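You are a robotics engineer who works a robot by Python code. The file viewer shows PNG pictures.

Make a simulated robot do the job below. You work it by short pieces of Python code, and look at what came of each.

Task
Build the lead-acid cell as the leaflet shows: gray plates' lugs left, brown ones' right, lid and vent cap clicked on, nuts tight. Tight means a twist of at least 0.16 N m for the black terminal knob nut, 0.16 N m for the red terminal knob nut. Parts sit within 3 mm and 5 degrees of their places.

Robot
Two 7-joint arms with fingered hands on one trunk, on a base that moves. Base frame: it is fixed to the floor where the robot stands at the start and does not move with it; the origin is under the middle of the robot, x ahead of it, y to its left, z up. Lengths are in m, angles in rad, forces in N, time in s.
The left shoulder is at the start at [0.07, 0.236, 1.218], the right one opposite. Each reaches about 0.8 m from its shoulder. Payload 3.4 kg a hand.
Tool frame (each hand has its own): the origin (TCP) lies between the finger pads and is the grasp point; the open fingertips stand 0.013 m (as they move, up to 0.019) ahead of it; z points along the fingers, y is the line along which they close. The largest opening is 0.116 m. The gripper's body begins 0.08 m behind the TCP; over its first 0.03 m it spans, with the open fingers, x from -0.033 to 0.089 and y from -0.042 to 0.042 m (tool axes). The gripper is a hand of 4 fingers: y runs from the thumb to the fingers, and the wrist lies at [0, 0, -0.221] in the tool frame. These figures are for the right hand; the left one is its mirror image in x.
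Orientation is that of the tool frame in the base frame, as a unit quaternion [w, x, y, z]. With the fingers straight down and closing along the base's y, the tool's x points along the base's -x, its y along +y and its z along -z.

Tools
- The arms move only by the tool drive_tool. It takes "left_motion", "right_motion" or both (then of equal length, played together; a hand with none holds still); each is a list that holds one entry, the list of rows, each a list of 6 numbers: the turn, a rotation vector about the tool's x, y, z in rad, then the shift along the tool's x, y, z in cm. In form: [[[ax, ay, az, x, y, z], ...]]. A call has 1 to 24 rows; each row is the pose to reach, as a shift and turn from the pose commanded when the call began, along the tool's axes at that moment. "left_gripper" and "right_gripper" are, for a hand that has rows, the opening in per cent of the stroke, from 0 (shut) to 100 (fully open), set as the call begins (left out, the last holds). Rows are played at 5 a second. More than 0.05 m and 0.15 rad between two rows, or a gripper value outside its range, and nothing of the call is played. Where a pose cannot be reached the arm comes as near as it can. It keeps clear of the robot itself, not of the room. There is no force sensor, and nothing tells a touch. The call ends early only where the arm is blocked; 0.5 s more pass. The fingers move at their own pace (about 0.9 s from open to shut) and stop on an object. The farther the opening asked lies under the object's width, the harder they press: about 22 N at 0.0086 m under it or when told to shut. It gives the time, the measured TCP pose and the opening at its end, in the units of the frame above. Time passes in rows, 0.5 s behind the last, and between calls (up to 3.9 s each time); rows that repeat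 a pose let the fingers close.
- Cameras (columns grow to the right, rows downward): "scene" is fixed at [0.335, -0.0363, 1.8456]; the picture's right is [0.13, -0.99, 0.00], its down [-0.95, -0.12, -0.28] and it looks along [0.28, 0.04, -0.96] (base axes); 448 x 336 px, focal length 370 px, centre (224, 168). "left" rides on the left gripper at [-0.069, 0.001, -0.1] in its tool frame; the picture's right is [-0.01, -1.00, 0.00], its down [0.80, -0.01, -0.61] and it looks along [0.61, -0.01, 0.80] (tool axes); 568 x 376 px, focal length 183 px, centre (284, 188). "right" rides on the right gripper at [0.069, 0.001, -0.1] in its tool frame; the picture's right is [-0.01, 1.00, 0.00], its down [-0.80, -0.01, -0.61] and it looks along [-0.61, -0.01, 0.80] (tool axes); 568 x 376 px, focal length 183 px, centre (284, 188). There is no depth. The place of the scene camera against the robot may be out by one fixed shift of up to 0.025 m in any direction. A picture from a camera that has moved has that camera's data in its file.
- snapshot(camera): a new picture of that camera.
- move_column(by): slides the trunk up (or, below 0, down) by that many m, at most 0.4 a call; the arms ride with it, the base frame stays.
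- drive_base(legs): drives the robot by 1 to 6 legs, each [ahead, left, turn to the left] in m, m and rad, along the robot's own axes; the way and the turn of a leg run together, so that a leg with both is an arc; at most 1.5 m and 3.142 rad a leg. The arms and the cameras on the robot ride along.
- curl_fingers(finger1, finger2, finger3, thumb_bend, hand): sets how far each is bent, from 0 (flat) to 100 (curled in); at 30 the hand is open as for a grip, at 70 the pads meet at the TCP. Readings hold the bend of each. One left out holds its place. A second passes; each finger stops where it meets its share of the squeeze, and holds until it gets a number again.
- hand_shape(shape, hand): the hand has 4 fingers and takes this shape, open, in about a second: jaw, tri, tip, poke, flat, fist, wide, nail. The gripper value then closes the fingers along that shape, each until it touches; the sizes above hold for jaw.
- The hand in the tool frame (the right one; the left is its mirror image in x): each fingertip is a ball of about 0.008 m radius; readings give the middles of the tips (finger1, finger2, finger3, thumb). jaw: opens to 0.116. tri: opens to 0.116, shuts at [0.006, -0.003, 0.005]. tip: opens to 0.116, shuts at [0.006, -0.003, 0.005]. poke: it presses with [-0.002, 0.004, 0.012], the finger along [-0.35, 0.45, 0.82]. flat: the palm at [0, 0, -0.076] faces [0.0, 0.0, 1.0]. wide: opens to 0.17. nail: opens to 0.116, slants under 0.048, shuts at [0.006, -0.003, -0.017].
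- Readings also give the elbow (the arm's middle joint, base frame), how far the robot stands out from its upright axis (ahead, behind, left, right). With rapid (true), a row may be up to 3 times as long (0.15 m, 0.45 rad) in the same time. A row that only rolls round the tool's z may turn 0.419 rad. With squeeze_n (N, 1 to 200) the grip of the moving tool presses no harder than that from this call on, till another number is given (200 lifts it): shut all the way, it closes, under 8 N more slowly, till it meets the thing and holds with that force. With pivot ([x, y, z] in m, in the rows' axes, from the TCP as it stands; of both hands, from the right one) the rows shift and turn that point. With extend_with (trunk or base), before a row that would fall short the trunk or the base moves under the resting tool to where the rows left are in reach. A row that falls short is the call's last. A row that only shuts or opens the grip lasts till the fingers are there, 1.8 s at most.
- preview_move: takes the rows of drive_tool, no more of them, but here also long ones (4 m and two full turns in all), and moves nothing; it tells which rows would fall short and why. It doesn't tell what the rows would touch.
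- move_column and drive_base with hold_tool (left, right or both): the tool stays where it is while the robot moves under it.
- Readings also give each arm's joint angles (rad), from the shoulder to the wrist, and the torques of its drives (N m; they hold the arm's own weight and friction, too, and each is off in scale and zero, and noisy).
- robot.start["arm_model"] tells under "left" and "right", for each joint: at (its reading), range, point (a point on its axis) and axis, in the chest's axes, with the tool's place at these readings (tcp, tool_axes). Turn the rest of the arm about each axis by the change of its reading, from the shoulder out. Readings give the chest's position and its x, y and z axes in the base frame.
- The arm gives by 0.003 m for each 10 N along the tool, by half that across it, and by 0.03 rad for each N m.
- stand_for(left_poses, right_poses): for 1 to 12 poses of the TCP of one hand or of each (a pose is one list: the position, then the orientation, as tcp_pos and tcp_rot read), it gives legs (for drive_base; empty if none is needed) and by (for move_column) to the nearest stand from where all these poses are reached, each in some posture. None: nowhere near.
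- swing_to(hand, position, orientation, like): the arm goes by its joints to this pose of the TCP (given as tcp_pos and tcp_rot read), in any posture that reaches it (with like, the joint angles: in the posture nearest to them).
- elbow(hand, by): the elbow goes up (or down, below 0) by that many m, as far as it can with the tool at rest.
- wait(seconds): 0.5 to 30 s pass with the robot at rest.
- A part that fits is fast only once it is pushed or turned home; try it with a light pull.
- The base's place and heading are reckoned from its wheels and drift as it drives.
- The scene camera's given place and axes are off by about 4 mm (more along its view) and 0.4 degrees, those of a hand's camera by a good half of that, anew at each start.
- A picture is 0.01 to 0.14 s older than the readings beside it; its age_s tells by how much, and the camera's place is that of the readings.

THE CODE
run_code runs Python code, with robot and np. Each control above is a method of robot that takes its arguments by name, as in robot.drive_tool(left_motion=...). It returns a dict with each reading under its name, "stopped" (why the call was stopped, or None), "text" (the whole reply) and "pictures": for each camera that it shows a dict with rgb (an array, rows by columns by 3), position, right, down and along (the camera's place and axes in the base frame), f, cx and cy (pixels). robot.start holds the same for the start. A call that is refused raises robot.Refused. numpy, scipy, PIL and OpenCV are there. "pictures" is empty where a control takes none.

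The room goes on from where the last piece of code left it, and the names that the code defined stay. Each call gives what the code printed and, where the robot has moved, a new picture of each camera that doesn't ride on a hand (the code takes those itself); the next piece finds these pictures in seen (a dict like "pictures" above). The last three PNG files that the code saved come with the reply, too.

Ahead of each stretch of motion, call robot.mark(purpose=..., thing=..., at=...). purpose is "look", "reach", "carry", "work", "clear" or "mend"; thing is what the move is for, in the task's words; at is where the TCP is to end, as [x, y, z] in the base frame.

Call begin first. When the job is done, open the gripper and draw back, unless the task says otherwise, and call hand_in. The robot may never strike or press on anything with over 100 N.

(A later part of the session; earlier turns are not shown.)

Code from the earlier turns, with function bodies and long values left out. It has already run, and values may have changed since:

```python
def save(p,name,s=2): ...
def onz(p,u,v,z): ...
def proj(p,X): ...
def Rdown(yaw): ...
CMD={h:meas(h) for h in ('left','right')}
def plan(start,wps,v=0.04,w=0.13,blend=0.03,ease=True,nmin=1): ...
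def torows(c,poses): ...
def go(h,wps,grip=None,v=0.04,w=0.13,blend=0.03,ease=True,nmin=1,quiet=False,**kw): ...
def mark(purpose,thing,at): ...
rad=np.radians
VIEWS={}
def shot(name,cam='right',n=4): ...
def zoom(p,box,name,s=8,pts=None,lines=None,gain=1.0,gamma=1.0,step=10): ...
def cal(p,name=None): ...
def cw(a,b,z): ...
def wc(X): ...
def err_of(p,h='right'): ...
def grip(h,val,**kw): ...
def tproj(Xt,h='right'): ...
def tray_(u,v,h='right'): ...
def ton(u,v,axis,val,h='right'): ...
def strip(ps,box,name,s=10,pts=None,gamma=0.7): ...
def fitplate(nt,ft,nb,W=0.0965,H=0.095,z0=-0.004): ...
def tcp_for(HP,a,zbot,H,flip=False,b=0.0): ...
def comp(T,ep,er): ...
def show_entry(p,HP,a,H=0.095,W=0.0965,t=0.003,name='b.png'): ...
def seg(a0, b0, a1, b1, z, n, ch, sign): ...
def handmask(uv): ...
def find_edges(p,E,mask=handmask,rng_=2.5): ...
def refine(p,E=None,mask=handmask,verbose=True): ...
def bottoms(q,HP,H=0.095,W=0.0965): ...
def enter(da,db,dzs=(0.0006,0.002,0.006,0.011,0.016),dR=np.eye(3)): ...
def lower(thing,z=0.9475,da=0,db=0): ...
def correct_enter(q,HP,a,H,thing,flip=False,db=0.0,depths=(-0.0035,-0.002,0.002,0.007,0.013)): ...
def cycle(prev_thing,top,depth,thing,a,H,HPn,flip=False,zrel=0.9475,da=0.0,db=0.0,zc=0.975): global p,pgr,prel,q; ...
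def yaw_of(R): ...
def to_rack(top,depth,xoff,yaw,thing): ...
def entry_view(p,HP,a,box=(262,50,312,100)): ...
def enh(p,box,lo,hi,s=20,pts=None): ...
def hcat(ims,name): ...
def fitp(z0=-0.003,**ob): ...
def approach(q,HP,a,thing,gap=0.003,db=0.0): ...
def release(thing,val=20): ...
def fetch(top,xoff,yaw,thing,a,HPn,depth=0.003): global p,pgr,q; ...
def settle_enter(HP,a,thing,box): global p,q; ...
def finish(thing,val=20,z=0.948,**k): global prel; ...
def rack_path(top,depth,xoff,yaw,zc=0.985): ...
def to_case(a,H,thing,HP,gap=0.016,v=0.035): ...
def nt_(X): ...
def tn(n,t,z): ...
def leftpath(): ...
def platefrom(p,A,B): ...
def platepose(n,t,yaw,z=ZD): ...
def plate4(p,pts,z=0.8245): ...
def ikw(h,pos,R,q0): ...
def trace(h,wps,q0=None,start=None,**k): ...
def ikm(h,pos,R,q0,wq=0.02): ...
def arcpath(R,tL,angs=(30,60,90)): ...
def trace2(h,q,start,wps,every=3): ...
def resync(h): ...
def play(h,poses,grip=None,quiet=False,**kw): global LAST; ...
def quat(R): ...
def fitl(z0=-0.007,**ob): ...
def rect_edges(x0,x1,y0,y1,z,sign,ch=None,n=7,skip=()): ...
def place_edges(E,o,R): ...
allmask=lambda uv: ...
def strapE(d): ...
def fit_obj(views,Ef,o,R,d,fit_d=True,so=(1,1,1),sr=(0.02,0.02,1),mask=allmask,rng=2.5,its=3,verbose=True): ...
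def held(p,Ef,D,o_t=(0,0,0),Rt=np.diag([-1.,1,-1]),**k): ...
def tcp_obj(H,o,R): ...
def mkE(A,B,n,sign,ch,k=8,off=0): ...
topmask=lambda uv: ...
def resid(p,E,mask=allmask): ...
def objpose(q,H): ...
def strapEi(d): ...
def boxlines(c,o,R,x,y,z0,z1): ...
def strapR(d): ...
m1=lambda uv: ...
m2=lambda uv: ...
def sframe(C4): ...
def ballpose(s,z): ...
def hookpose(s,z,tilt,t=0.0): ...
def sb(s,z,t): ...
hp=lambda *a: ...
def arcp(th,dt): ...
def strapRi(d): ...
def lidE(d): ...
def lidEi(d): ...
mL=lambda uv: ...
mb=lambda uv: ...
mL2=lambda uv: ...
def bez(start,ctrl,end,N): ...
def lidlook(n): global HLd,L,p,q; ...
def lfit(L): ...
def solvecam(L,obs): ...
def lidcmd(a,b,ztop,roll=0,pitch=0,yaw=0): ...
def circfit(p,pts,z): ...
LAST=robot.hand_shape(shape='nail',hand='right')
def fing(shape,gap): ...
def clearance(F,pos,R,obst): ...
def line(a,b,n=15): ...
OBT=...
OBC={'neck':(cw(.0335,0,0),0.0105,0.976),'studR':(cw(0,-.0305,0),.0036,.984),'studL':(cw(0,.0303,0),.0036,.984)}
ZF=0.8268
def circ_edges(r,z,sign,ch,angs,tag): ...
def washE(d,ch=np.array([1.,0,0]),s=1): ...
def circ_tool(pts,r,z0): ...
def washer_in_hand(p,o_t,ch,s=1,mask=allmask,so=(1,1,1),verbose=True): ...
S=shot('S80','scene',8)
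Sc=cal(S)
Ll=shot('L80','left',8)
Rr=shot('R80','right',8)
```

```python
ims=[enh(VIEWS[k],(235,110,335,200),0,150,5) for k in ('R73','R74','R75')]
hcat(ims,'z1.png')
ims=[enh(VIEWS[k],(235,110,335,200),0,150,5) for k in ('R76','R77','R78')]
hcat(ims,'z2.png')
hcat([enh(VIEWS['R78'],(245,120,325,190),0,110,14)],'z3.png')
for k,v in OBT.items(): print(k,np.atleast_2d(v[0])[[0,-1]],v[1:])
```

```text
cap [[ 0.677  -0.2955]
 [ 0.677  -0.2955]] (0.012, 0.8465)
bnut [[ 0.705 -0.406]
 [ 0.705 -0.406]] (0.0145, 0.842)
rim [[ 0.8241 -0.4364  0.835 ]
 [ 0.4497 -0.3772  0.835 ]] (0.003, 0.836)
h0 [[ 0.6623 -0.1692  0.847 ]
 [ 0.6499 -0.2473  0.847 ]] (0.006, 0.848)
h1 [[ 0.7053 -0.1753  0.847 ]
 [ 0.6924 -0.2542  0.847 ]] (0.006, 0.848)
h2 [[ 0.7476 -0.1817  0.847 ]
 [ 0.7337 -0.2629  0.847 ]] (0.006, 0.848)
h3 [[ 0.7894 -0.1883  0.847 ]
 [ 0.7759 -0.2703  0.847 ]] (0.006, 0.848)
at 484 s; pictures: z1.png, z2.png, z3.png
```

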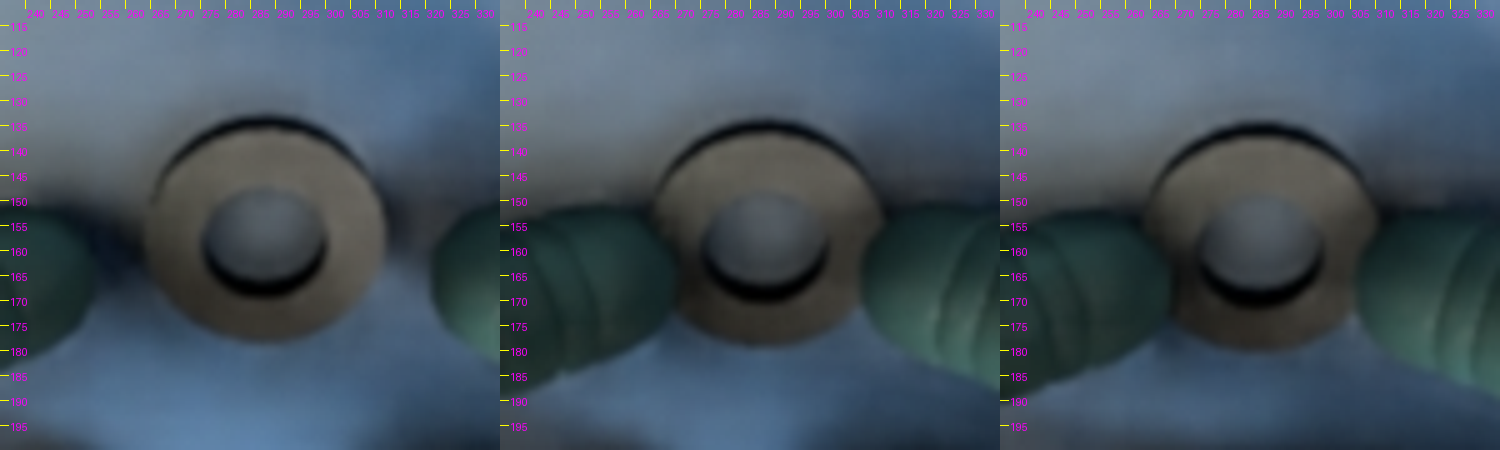

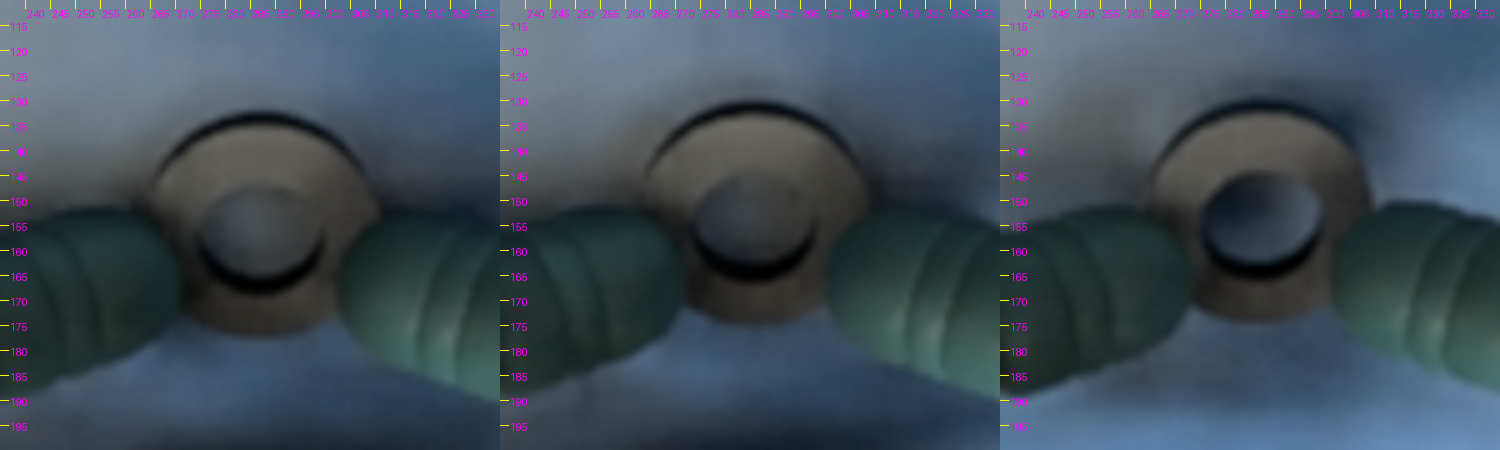

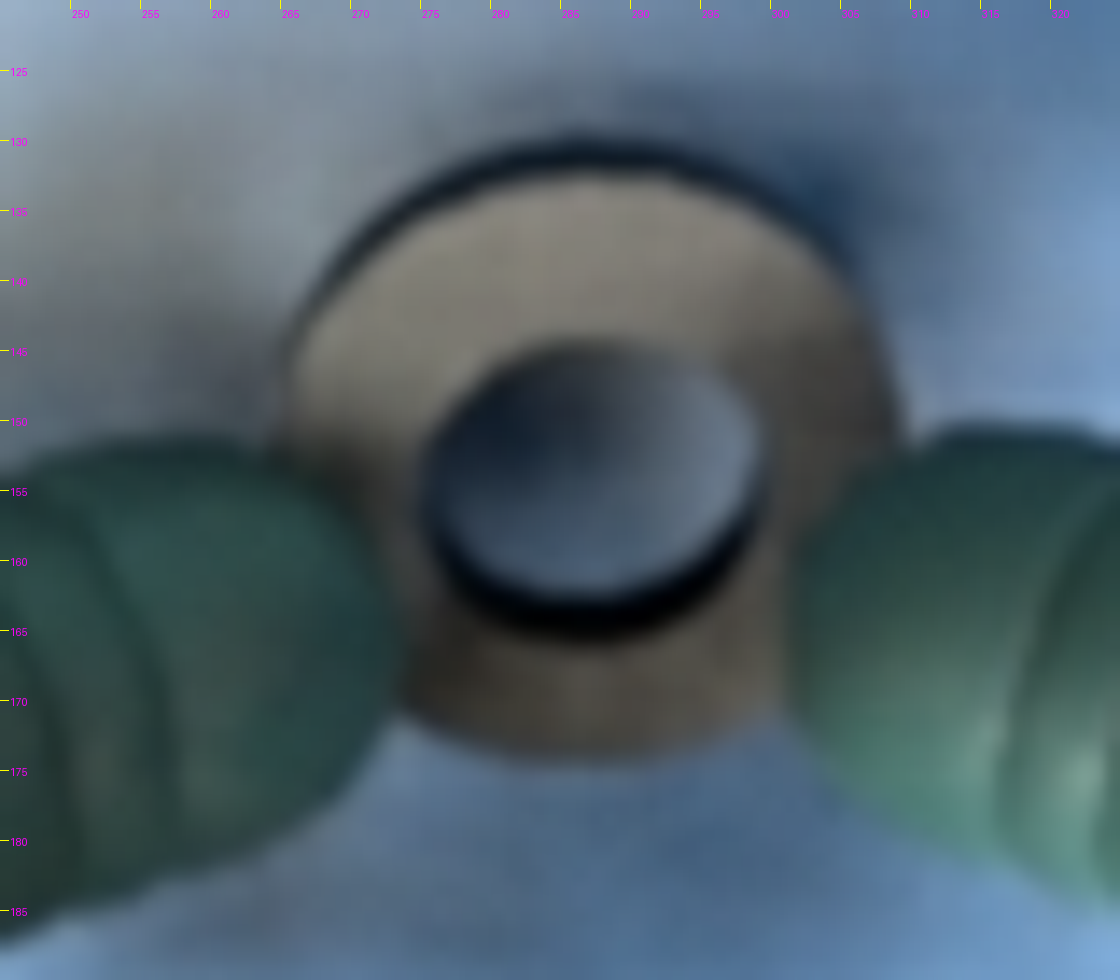

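```python
hcat([enh(S,(245,70,345,175),0,150,11)],'z.png')
for k in ('h0','h1','h2','h3'):
    c=np.atleast_2d(OBT[k][0]);print(k,np.round(proj(Sc,c[0]),1),np.round(proj(Sc,c[-1]),1))
for nm,(a,b) in dict(L2=((268.2,94.2),(293.6,102.3)),L3=((264.2,106.3),(290.2,114.6)),L4=((260,119),(286.5,127.5))).items():
    print(nm,np.round(onz(Sc,*a,0.848),4),np.round(onz(Sc,*b,0.848),4))
pts=[(285,109),(286.2,107.2),(289,106.4),(291.8,107.9),(293.1,111),(292.4,113.8)]
print(circfit(Sc,pts,0.830))
```

```text
h0 [290.  158.5] [317.5 166.5]
h1 [293.5 144.5] [321.  152.5]
h2 [297. 131.] [325.  139.3]
h3 [300.5 118. ] [328.5 126. ]
L2 [ 0.8512 -0.0875  0.848 ] [ 0.8358 -0.164   0.848 ]
L3 [ 0.8107 -0.0801  0.848 ] [ 0.7953 -0.1577  0.848 ]
L4 [ 0.7691 -0.0725  0.848 ] [ 0.7537 -0.1508  0.848 ]
(array([ 0.8159, -0.1552,  0.0133]), array([-0.7,  0.3,  0.8, -0.4, -0.8,  0.8]))
at 484 s; pictures: z.png
```

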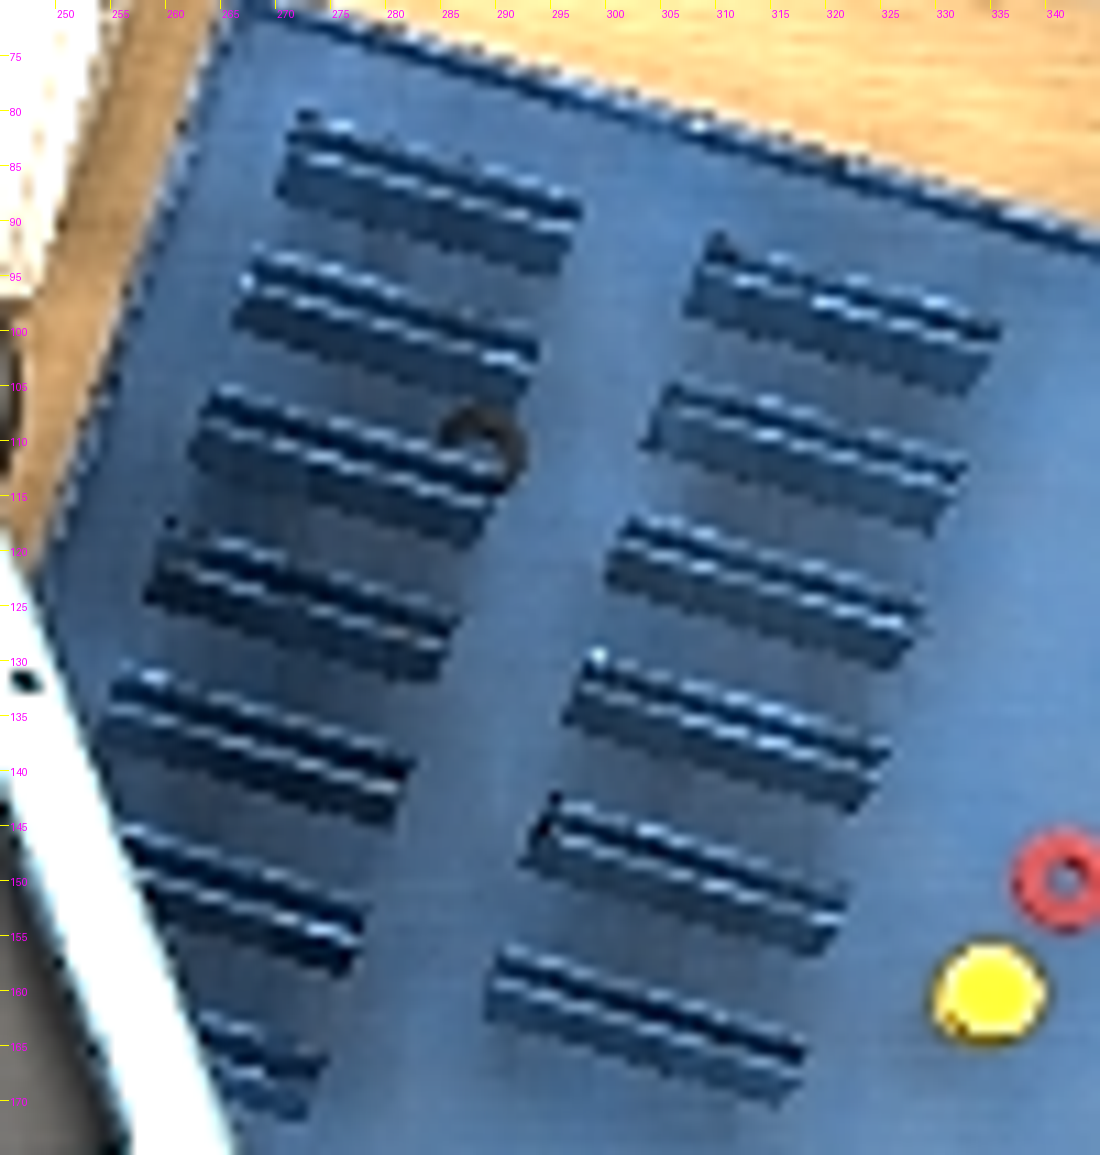

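```python
print('leaflet foot',onz(Sc,247.5,96.5,0.823),onz(Sc,200,88,0.823))
TH=rad(-11.0);nT=np.array([np.cos(TH),np.sin(TH),0]);tT=np.array([-np.sin(TH),np.cos(TH),0])
def seg(a,b): return np.linspace(a,b,30)
Lend={}
ends={1:((272,82),(297.4,89.8)),2:((268.2,94.2),(293.6,102.3)),3:((264.2,106.3),(290.2,114.6)),4:((260,119),(286.5,127.5)),5:((256,132.3),(282.2,140.5))}
for k,(a,b) in ends.items():
    A,B=onz(Sc,*a,0.848),onz(Sc,*b,0.848);OBT['L%d'%k]=(seg(A-0.005*tT,B+0.005*tT),0.006,0.848);Lend[k]=(A,B)
for k,(a,b) in {4:((304.5,105.8),(332.3,113.4)),5:((309,92.8),(335.6,100.8))}.items():
    OBT['h%d'%k]=(seg(onz(Sc,*a,0.848)-0.005*tT,onz(Sc,*b,0.848)+0.005*tT),0.006,0.848)
WB=np.array([0.8159,-0.1552,ZF])
for yaw in (160,165,169,173,178):
    R=Rdown(rad(yaw));pos=WB-R@[0.019,0,0];pos[2]=0.8187
    print(yaw,[clearance(fing('nail',g),pos,R,OBT) for g in (34,14)])
print('cage at studs')
for yaw in range(0,200,15):
    R=Rdown(rad(yaw));o=[]
    for b,ex_ in ((0.0303,'studL'),(-0.0305,'studR')):
        pos=cw(0.0002,b,0.960+0.012-0.0175)
        o.append([clearance(fing('nail',g),pos,R,{k:v for k,v in OBC.items() if k!=ex_}) for g in (0,12)])
    print(yaw,o)
R169=Rdown(rad(169));PA=WB-R169@[0.019,0,0];PA[2]=0.862
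poses=bez(CMD['right'],[CMD['right'][0]+[0,-0.02,0.06],[0.72,0.0,1.03],PA+[0,0,0.08]],(PA,R169),18)
print(max(np.linalg.norm(np.diff([p[0] for p in poses],axis=0),axis=1)))
print(np.round([p[0] for p in poses],3))
print(robot.preview_move(right_motion=[torows(CMD['right'],poses)])['text'])
```

```text
leaflet foot [ 0.8481 -0.0281  0.823 ] [0.8557 0.118  0.823 ]
160 [(np.float64(-3.5), 'L3'), (np.float64(-2.1), 'L3')]
165 [(np.float64(0.6), 'L3'), (np.float64(1.2), 'L3')]
169 [(np.float64(3.7), 'L3'), (np.float64(3.6), 'L3')]
173 [(np.float64(0.8), 'h3'), (np.float64(1.0), 'h3')]
178 [(np.float64(-3.3), 'h3'), (np.float64(-1.9), 'h3')]
cage at studs
0 [[(np.float64(2.5), 'neck'), (np.float64(1.8), 'neck')], [(np.float64(0.2), 'neck'), (np.float64(-3.1), 'neck')]]
15 [[(np.float64(-0.1), 'neck'), (np.float64(-2.6), 'neck')], [(np.float64(0.3), 'neck'), (np.float64(-1.8), 'neck')]]
30 [[(np.float64(0.3), 'neck'), (np.float64(-2.9), 'neck')], [(np.float64(3.3), 'neck'), (np.float64(2.9), 'neck')]]
45 [[(np.float64(2.9), 'neck'), (np.float64(0.1), 'neck')], [(np.float64(6.3), 'studL'), (np.float64(4.2), 'studL')]]
60 [[(np.float64(8.0), 'neck'), (np.float64(5.8), 'neck')], [(np.float64(8.0), 'neck'), (np.float64(9.7), 'neck')]]
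75 [[(np.float64(3.5), 'neck'), (np.float64(0.8), 'neck')], [(np.float64(5.1), 'neck'), (np.float64(5.2), 'neck')]]
90 [[(np.float64(0.6), 'neck'), (np.float64(-2.5), 'neck')], [(np.float64(1.4), 'neck'), (np.float64(0.1), 'neck')]]
105 [[(np.float64(-0.2), 'neck'), (np.float64(-2.9), 'neck')], [(np.float64(-0.2), 'neck'), (np.float64(-3.1), 'neck')]]
120 [[(np.float64(1.9), 'neck'), (np.float64(1.0), 'neck')], [(np.float64(1.2), 'neck'), (np.float64(-2.2), 'neck')]]
135 [[(np.float64(5.6), 'neck'), (np.float64(5.8), 'neck')], [(np.float64(4.5), 'neck'), (np.float64(1.9), 'neck')]]
150 [[(np.float64(8.5), 'neck'), (np.float64(10.5), 'studR')], [(np.float64(6.9), 'neck'), (np.float64(4.5), 'neck')]]
165 [[(np.float64(5.6), 'studR'), (np.float64(3.1), 'studR')], [(np.float64(2.3), 'neck'), (np.float64(-0.6), 'neck')]]
180 [[(np.float64(2.5), 'neck'), (np.float64(1.8), 'neck')], [(np.float64(0.2), 'neck'), (np.float64(-3.1), 'neck')]]
195 [[(np.float64(-0.1), 'neck'), (np.float64(-2.6), 'neck')], [(np.float64(0.3), 'neck'), (np.float64(-1.8), 'neck')]]
0.047498931447507046
[[ 0.686  0.313  0.993]
 [ 0.687  0.305  1.002]
 [ 0.689  0.287  1.01 ]
 [ 0.692  0.26   1.017]
 [ 0.697  0.227  1.02 ]
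 [ 0.704  0.189  1.02 ]
 [ 0.712  0.146  1.017]
 [ 0.721  0.101  1.011]
 [ 0.731  0.056  1.002]
 [ 0.742  0.011  0.99 ]
 [ 0.754 -0.03   0.975]
 [ 0.766 -0.068  0.958]
 [ 0.777 -0.1    0.938]
 [ 0.786 -0.125  0.917]
 [ 0.793 -0.141  0.896]
 [ 0.796 -0.149  0.878]
 [ 0.797 -0.151  0.866]
 [ 0.797 -0.152  0.862]]
every row is in reach
right fingertips at the last pose, as now bent (base frame): [[0.814, -0.16, 0.88], [0.776, -0.154, 0.879], [0.779, -0.142, 0.879], [0.816, -0.149, 0.88]]
at 484 s; pictures: scene
```

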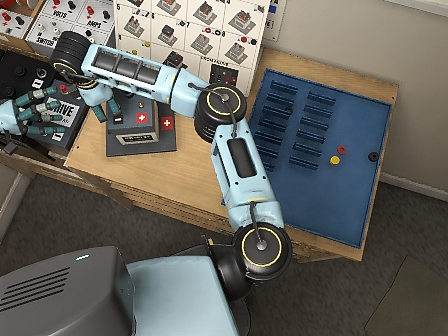

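```python
PA[2]=0.852
poses=bez(CMD['right'],[CMD['right'][0]+[0,-0.02,0.06],[0.72,0.0,1.03],PA+[0,0,0.08]],(PA,R169),20)
mark('mend','black washer',PA)
play('right',poses,grip=31)
p=cal(shot('R81','right',6));print(err_of(p),p['tips'])
save(p,'r.png',2)
hcat([enh(p,(225,85,345,200),0,150,9,pts=[proj(p,WB+[0,0,0.0033])])],'z.png')
```

```text
right t 489.1 pos [ 0.7959 -0.1516  0.8526] err mm [-1.3 -0.   0.6] rot err deg [ 0.01  0.11 -0.25] gap 0.0362 q [0.951, 1.429, -1.309, 1.527, -1.642, 1.215, -0.773] chestz 1.2148 stopped None
(array([ 0.0003, -0.0003,  0.0006]), array([ 0.0002,  0.0022, -0.0032])) [[ 0.0191  0.0259 -0.017 ]
 [-0.0188  0.0253 -0.0169]
 [-0.0189 -0.0243 -0.0172]
 [ 0.0189 -0.0252 -0.0177]]
at 489 s; pictures: scene, r.png, z.png
```

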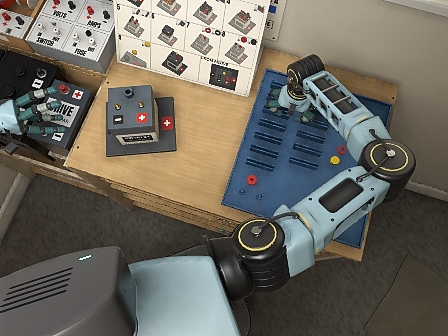

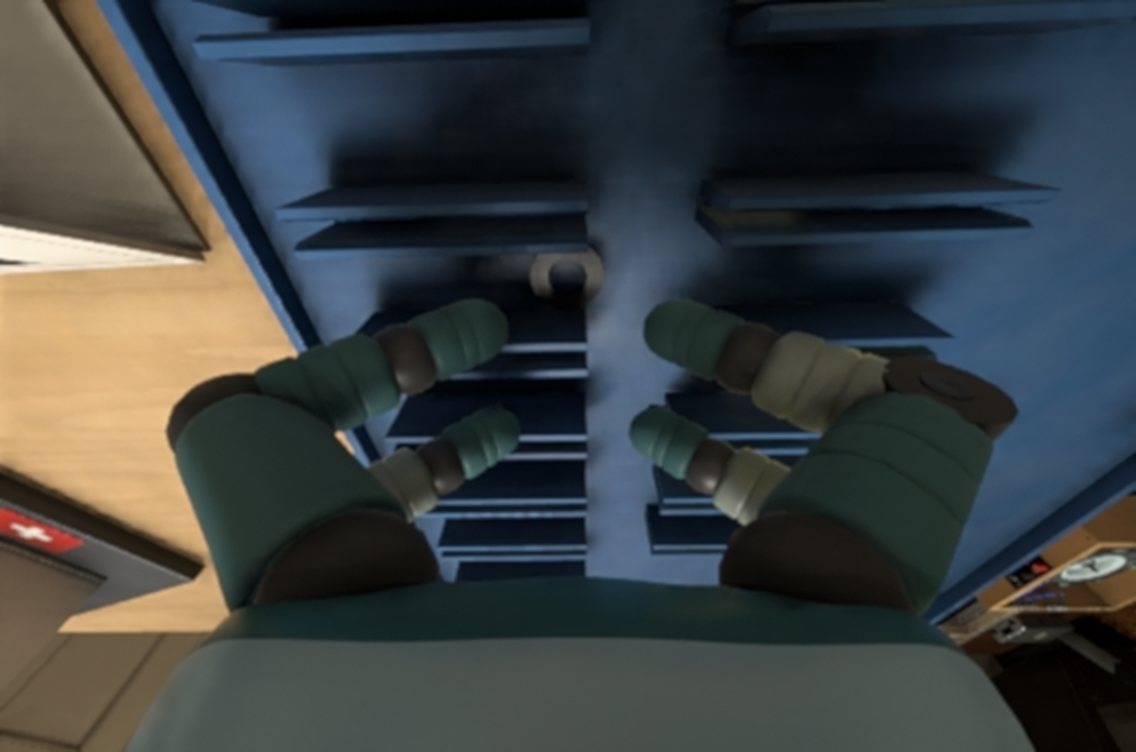

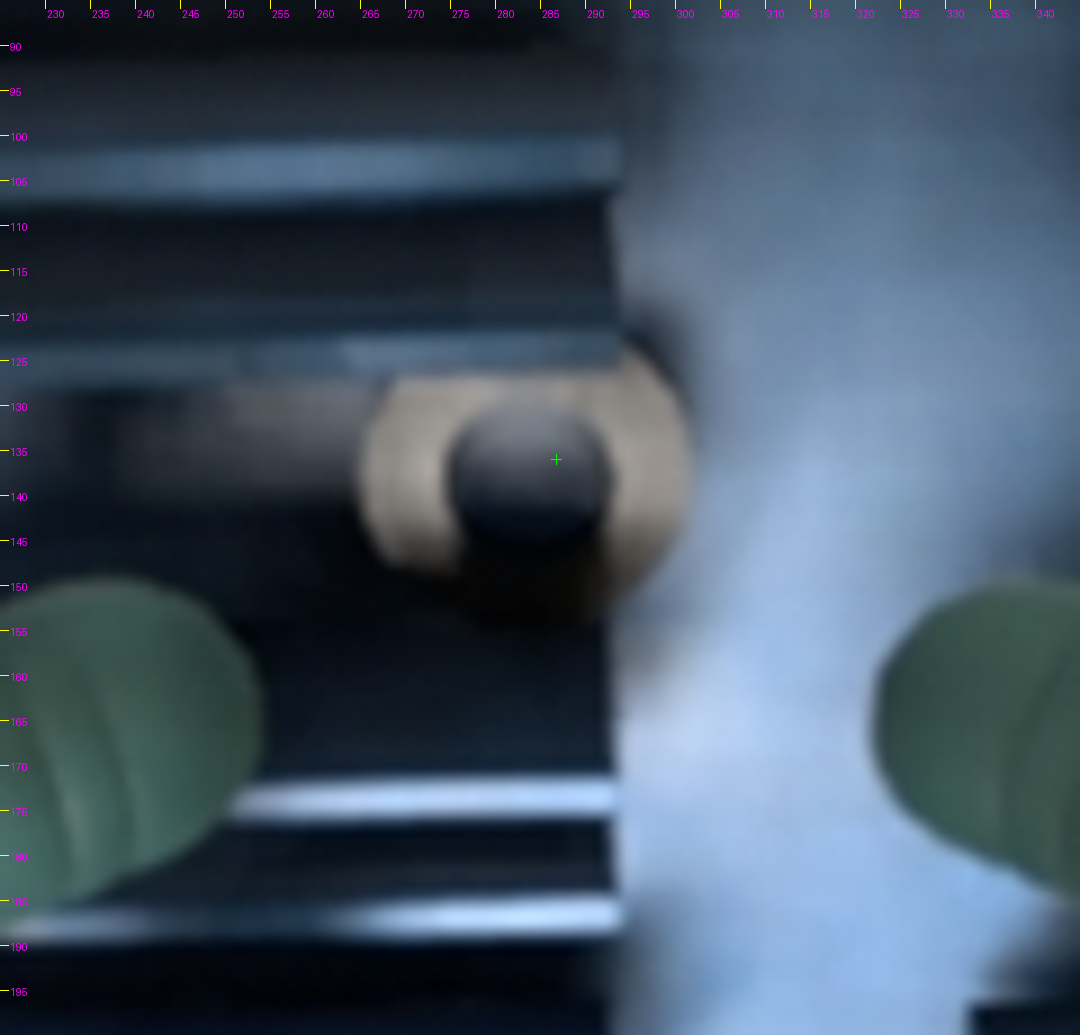

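```python
tp,TR=p['te']
def tl(X): return np.round((X-tp)@TR*1e3,1)
for z in (0.848,):
  for v in (100.3,105.8,121.7,126.2,171.2,175.8,184.8,188.9):
    print(v,tl(onz(p,290,v,z)))
print('floor edge L2',tl(onz(p,290,91.3,ZF)))
print('ends',tl(onz(p,293.6,103,.848)),tl(onz(p,293.6,187,.848)))
print('inner',circfit(p,[(274.5,137.5),(277,131.8),(283.5,129.3),(290.3,131.8),(293.1,138),(276.3,143.5),(291.3,143.3)],ZF+0.0033))
print('outer',circfit(p,[(264.8,137),(266,130),(267.5,145),(271,148.8),(302,137),(300.2,128.5),(296,123.4),(299.8,145),(294.5,151)],ZF+0.0033))
hcat([enh(p,(130,0,540,290),0,110,3)],'z.png')
```

```text
100.3 [45.1  1.2  4.5]
105.8 [42.4  1.2  4.5]
121.7 [34.   1.3  4.5]
126.2 [31.5  1.3  4.5]
171.2 [1.4 1.7 4.6]
175.8 [-2.3  1.7  4.6]
184.8 [-9.9  1.8  4.6]
188.9 [-13.6   1.9   4.6]
floor edge L2 [45.8  1.6 25.7]
ends [43.8  3.1  4.5] [-11.9   4.4   4.6]
inner (array([ 0.8146, -0.1527,  0.0065]), array([-0. ,  0.1, -0.1,  0. ,  0. ,  0. , -0. ]))
outer (array([ 0.8154, -0.1528,  0.0128]), array([ 0.2,  0.1, -0. , -0.3, -0. ,  0. , -0.1,  0. ,  0.2]))
at 489 s; pictures: z.png
```

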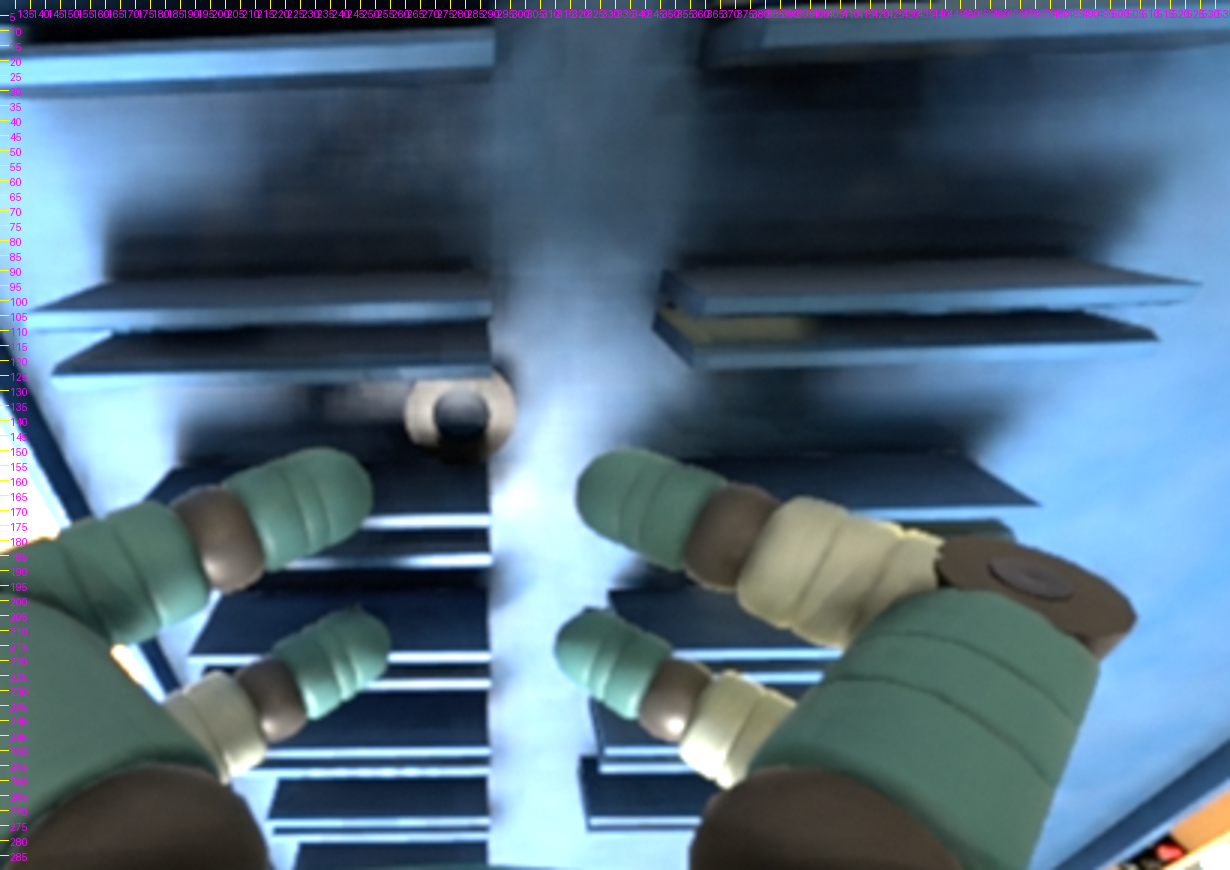

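```python
hcat([enh(p,(330,80,450,250),0,110,6),enh(p,(180,160,300,260),0,140,6)],'z.png')
A=np.atleast_2d(OBT['h0'][0])[0];B=onz(Sc,309,92.8,0.848);print('pitch',(B-A)@nT/5)
```

```text
pitch 0.04278801391722075
at 489 s; pictures: z.png
```

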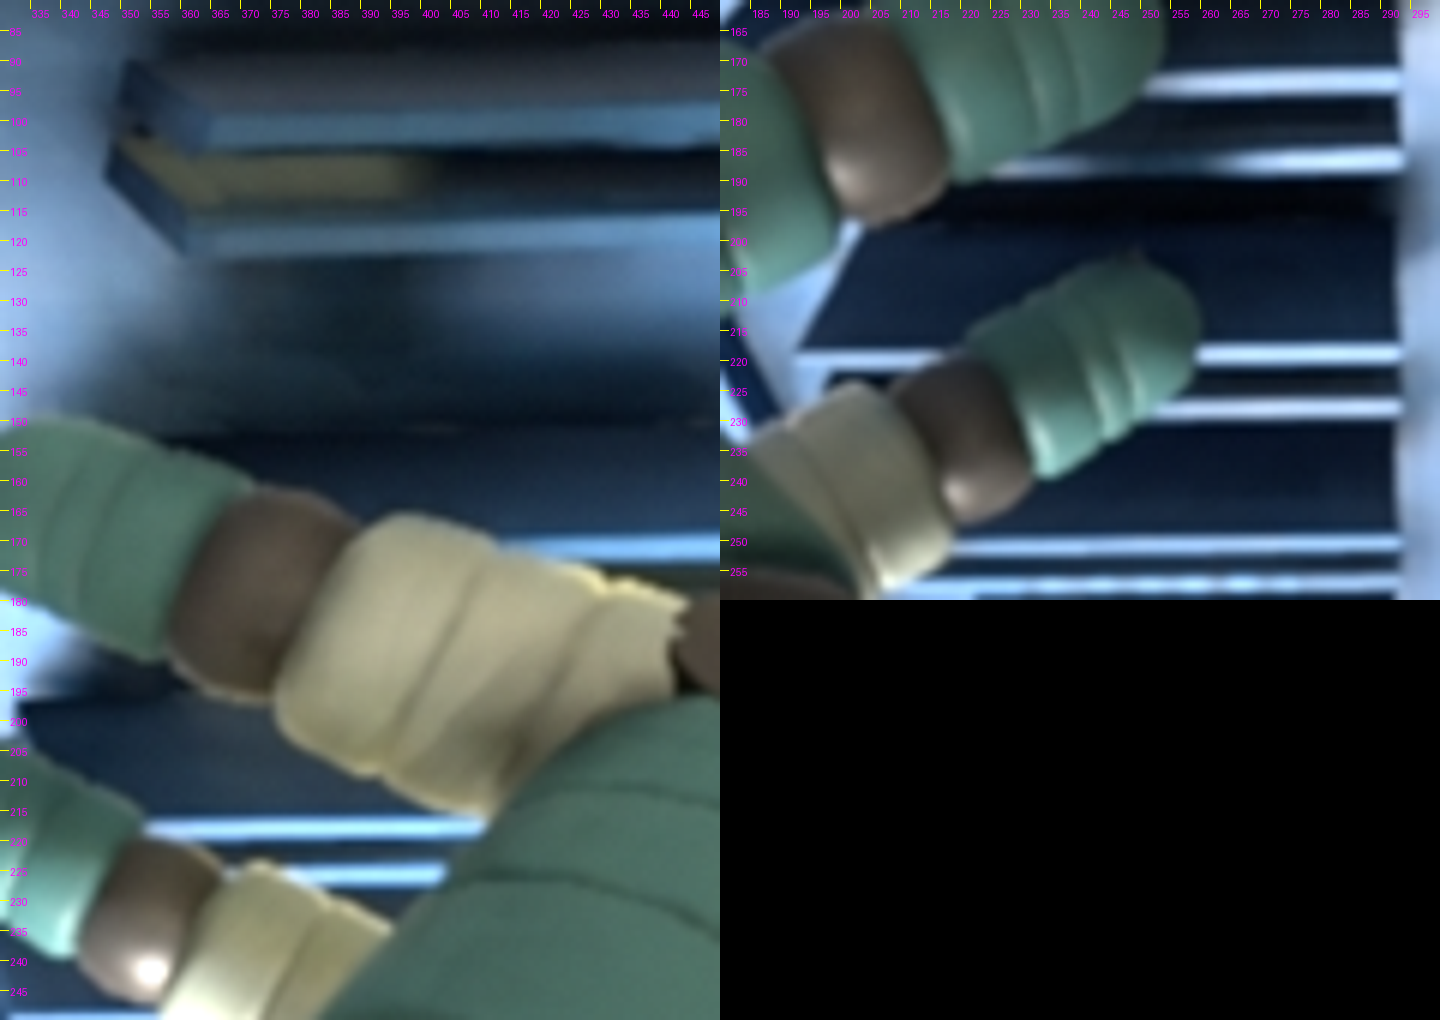

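```python
for z in (0.848,0.8515):
    print(z,'L',[tl(onz(p,290,v,z))[0] for v in (100.3,126.2,171.2,188.9,217.2,229.2,249,257.8)])
    print('  Lleft',[tl(onz(p,u,v,z))[:2] for u,v in ((195,218.8),(150,104),(150,126))])
    print('  R',[tl(onz(p,u,v,z))[:2] for u,v in ((365,99),(361.5,122.5),(440,97),(440,121),(440,169),(380,216.3),(390,227))])
print('floor',[tl(onz(p,u,v,ZF))[:2] for u,v in ((351,90),(347.3,109.8),(333,197),(290,91.3),(290,196.5),(400,151.3))])
print(tl(np.array([0.8150,-0.1528,ZF+0.0033])))
```

```text
0.848 L [np.float64(45.1), np.float64(31.5), np.float64(1.4), np.float64(-13.6), np.float64(-42.7), np.float64(-57.6), np.float64(-86.5), np.float64(-101.5)]
  Lleft [array([-44.5, -76.1]), array([ 43.8, -73.3]), array([ 32.1, -78.6])]
  R [array([45.5, 40.2]), array([33.4, 41.4]), array([46.1, 78.5]), array([33.9, 84.7]), array([  2.7, 100.4]), array([-41.7,  74.8]), array([-54.7,  87.3])]
0.8515 L [np.float64(45.8), np.float64(32.7), np.float64(3.6), np.float64(-10.9), np.float64(-39.0), np.float64(-53.4), np.float64(-81.3), np.float64(-95.8)]
  Lleft [array([-40.8, -73.6]), array([ 44.6, -70.9]), array([ 33.3, -76. ])]
  R [array([46.2, 38.8]), array([34.5, 39.9]), array([46.8, 75.8]), array([35. , 81.8]), array([ 4.9, 97. ]), array([-38.1,  72.3]), array([-50.6,  84.3])]
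floor [array([46.2, 38.7]), array([34.8, 38.8]), array([-39.1,  40.9]), array([45.8,  1.6]), array([-38.5,   2.5]), array([ 5.2, 83.8])]
[17.4 -2.5 22.4]
at 489 s; pictures: none, as the robot has not moved
```

```python
ZH=0.8517
for k in list(OBT):
    if k[0] in 'hL' and k[1].isdigit(): OBT[k]=(OBT[k][0],0.0065,ZH)
HB=tp+TR@np.array([-0.0032,-0.0025-0.012,0]);HB[2]=ZH   # spot on holder L3
WB=np.array([0.8150,-0.1528,ZF])
ep,er=err_of(p)
T=WB-R169@[0.0192,0,0];T[2]=0.8200
Tc=T-ep
mark('mend','black washer',T)
go('right',[(np.r_[Tc[:2],0.843],R169,0.006),(Tc,R169,0.008)],grip=29,blend=0.003)
p=cal(shot('R82','right',6));print(err_of(p),p['tips'])
hcat([enh(p,(235,110,335,200),0,150,10)],'z.png')
```

```text
right t 490.9 pos [ 0.7945 -0.1508  0.8187] err mm [-1.4 -2.  -0.7] rot err deg [ 0.01  0.11 -0.25] gap 0.0325 q [0.902, 1.375, -1.333, 1.473, -1.658, 1.141, -0.771] chestz 1.2148 stopped None
(array([-0.0003, -0.0011, -0.0004]), array([ 0.0003,  0.0026, -0.0026])) [[ 0.019   0.0242 -0.0167]
 [-0.0193  0.0239 -0.0162]
 [-0.0189 -0.0243 -0.0172]
 [ 0.0191 -0.0238 -0.0177]]
at 491 s; pictures: scene, z.png
```

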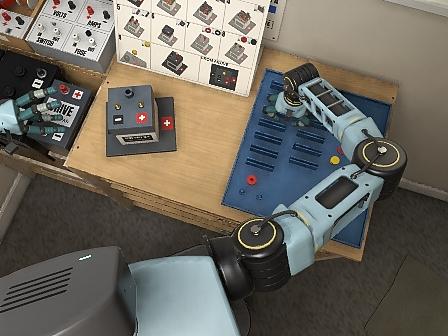

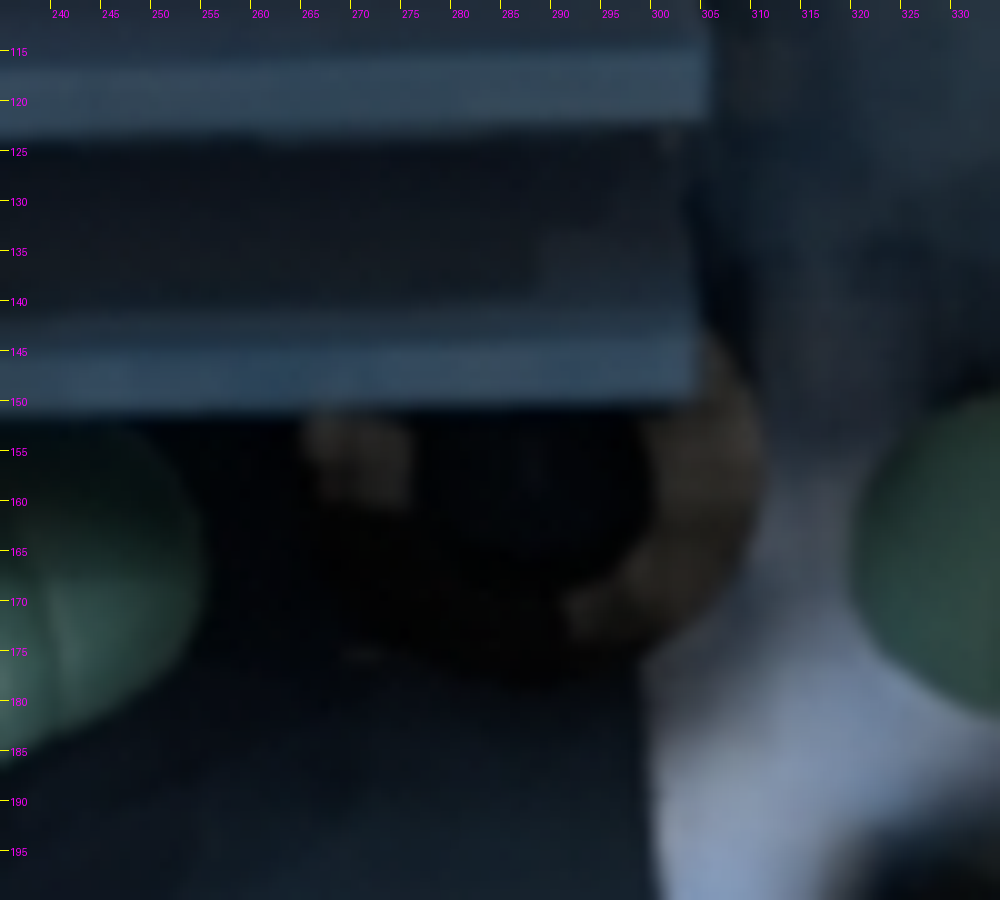

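```python
p=cal(shot('R82','right',16))
zoom(p,(255,130,325,190),'z.png',15,gain=4,gamma=0.6,step=5)
print(p['te'][0])
print(circ_tool([(265,155),(267,165),(311.2,157),(308.5,168),(300,174.8),(288,178.3),(307,143.5)],0.0125,-0.011))
```

```text
[ 0.7955 -0.1499  0.8191]
(array([ 0.0198,  0.0003, -0.0121]), array([ 0.05, -0.18, -0.32,  0.16, -0.17,  0.24,  0.2 ]))
at 491 s; pictures: z.png
```

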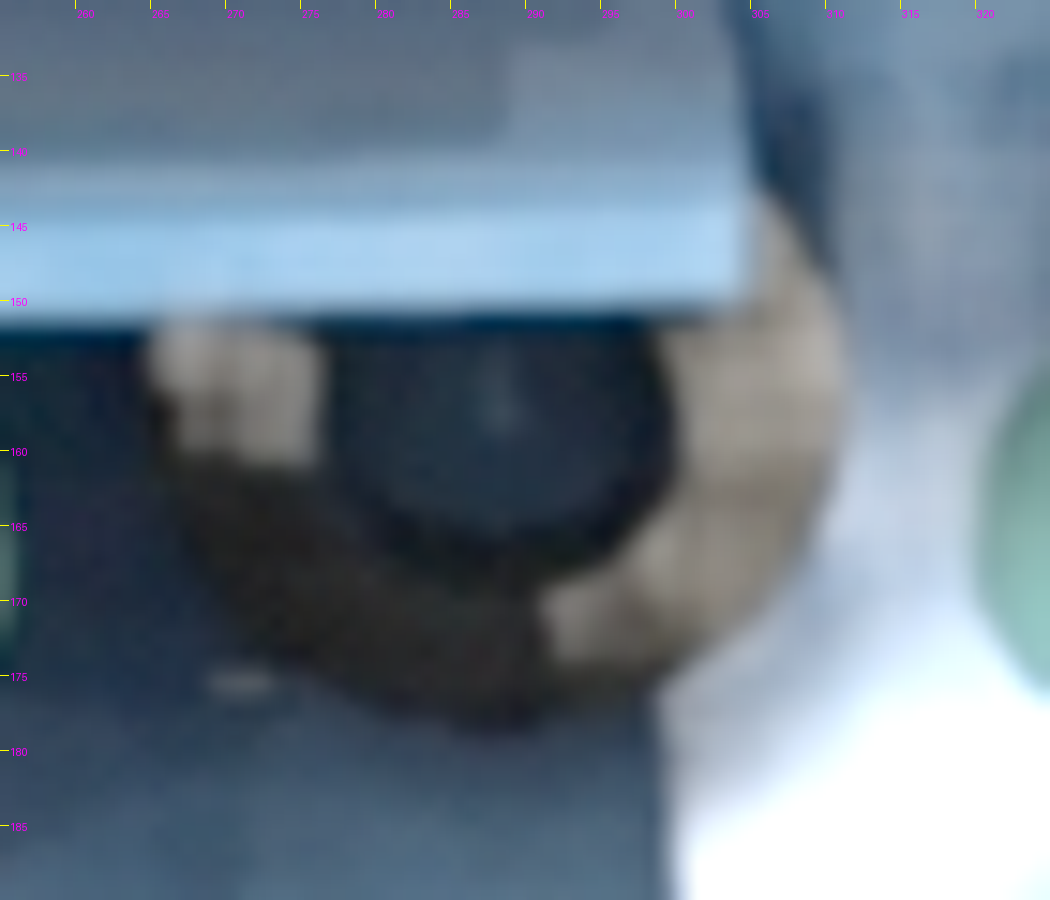

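```python
P0=CMD['right'][0].copy()
mark('mend','black washer',P0+[0,0,0.006])
play('right',[(np.r_[P0[:2],0.8172],R169),(np.r_[P0[:2],0.8158],R169)],quiet=True)
zs=[0.8158]*6+list(np.linspace(0.8164,0.8232,12))+[0.8245,0.826]
play('right',[(np.r_[P0[:2],z],R169) for z in zs],grip=0,squeeze_n=5)
p=cal(shot('R83','right',12));print(p['te'][0],p['tips'])
zoom(p,(255,125,325,190),'z.png',15,gain=3,gamma=0.7,step=5)
```

```text
right t 495.9 pos [ 0.7957 -0.1494  0.8252] err mm [-0.2 -0.6 -0.8] rot err deg [ 0.01  0.11 -0.14] gap 0.0092 q [0.908, 1.386, -1.325, 1.489, -1.658, 1.154, -0.766] chestz 1.2161 stopped None
[ 0.7963 -0.1487  0.8251] [[ 0.0191  0.0136 -0.0184]
 [-0.0197  0.0061 -0.0185]
 [-0.0196 -0.0058 -0.0183]
 [ 0.0184 -0.0156 -0.0197]]
at 496 s; pictures: scene, z.png
```

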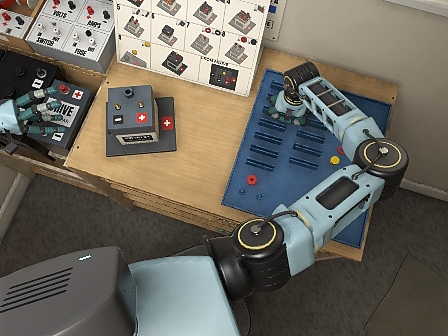

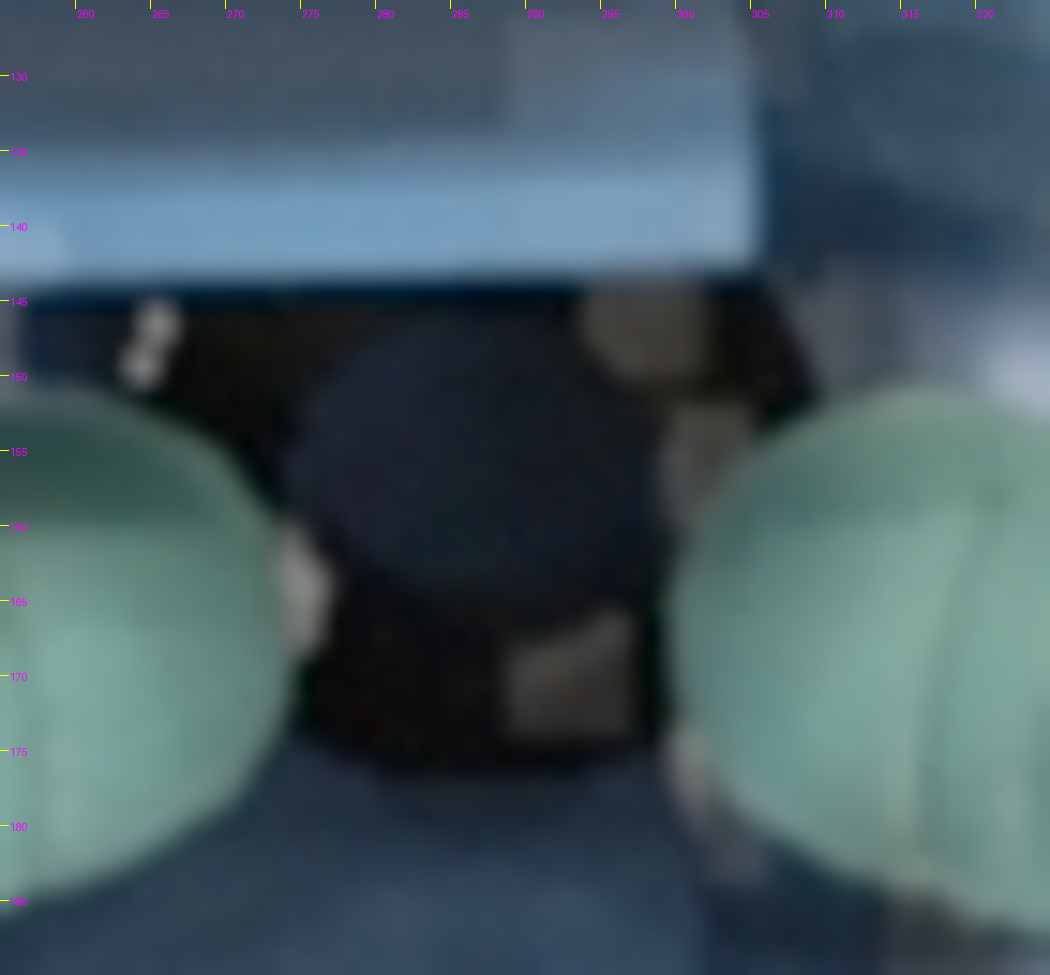

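```python
ep,er=err_of(p);print(ep)
T=HB-R169@[0.019,0,0];T[2]=0.8450
Tc=T-[0,0,-0.0003]
P0=CMD['right'][0].copy()
mark('mend','black washer',T)
go('right',[(np.r_[P0[:2],0.8505],R169,0.005),(np.r_[Tc[:2],0.8505],R169,0.005),(Tc,R169,0.0025)],blend=0.003)
p=cal(shot('R84','right',12));print(p['te'][0],p['tips'])
zoom(p,(235,110,335,200),'z.png',10,gain=1.8,gamma=0.8,step=5)
```

```text
[ 0.0004  0.0001 -0.0009]
right t 498.8 pos [ 0.7778 -0.1332  0.8452] err mm [-0.8  0.2 -0.1] rot err deg [ 0.01  0.11 -0.14] gap 0.0092 q [0.916, 1.442, -1.304, 1.625, -1.677, 1.192, -0.677] chestz 1.2161 stopped None
[ 0.7785 -0.1332  0.8451] [[ 0.0191  0.0136 -0.0184]
 [-0.0197  0.0061 -0.0185]
 [-0.0196 -0.0058 -0.0183]
 [ 0.0184 -0.0156 -0.0197]]
at 499 s; pictures: scene, z.png
```

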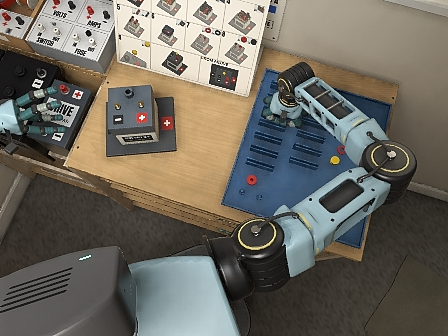

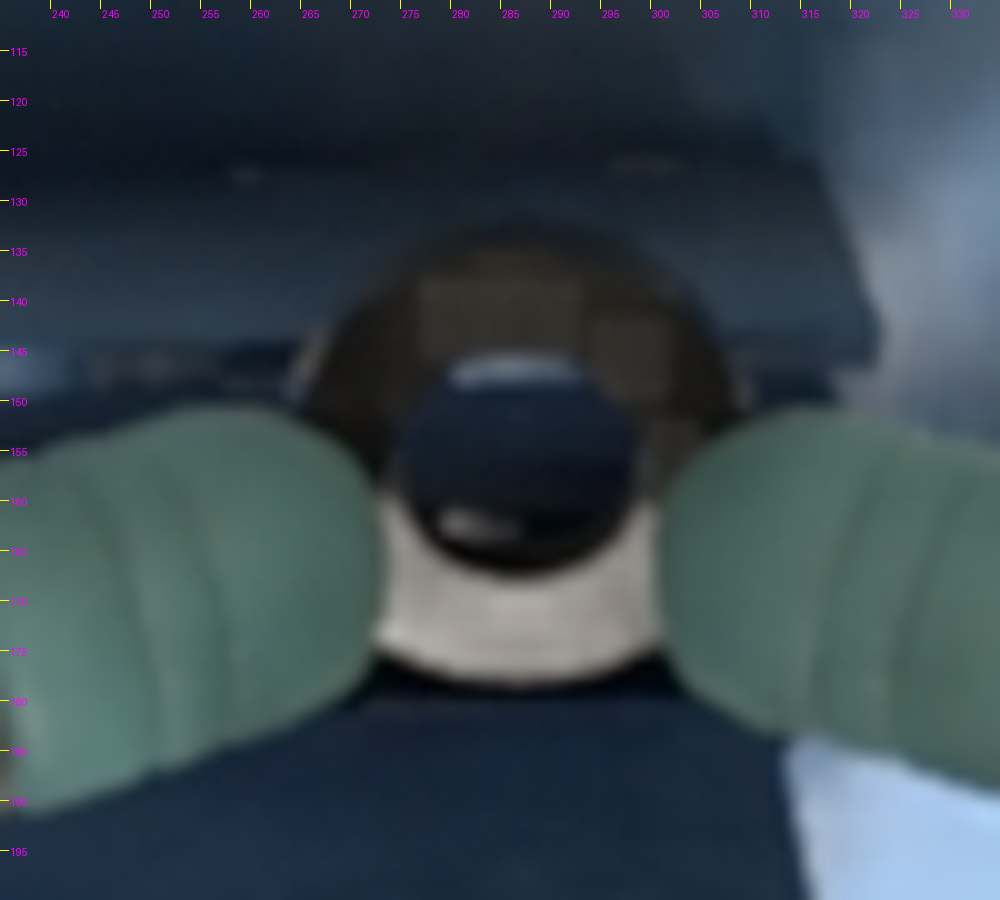

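```python
P0=CMD['right'][0].copy()
T=HB.copy();T[2]=0.8348
mark('mend','black washer',T)
poses=[(P0,R169),(P0+[0,0,0.001],R169)]
poses+=plan(poses[-1],[(P0+[0,0,0.0025],R169,0.004),(np.r_[T[:2],P0[2]+0.0025],R169,0.007),(T,R169,0.005)],blend=0.002)
play('right',poses,grip=24)
p=cal(shot('R85','right',16));print(p['te'][0],p['tips'])
zoom(p,(235,140,335,240),'z.png',10,gain=1.8,gamma=0.8,step=5)
```

```text
right t 502.0 pos [ 0.796  -0.1378  0.836 ] err mm [-1.2 -0.7  1.2] rot err deg [ 0.01  0.11 -0.14] gap 0.0277 q [1.014, 1.382, -1.41, 1.511, -1.653, 1.178, -0.735] chestz 1.2151 stopped None
[ 0.7968 -0.1372  0.8357] [[ 0.0193  0.0207 -0.0172]
 [-0.0195  0.022  -0.0173]
 [-0.0191 -0.0221 -0.0175]
 [ 0.019  -0.022  -0.0182]]
at 502 s; pictures: scene, z.png
```

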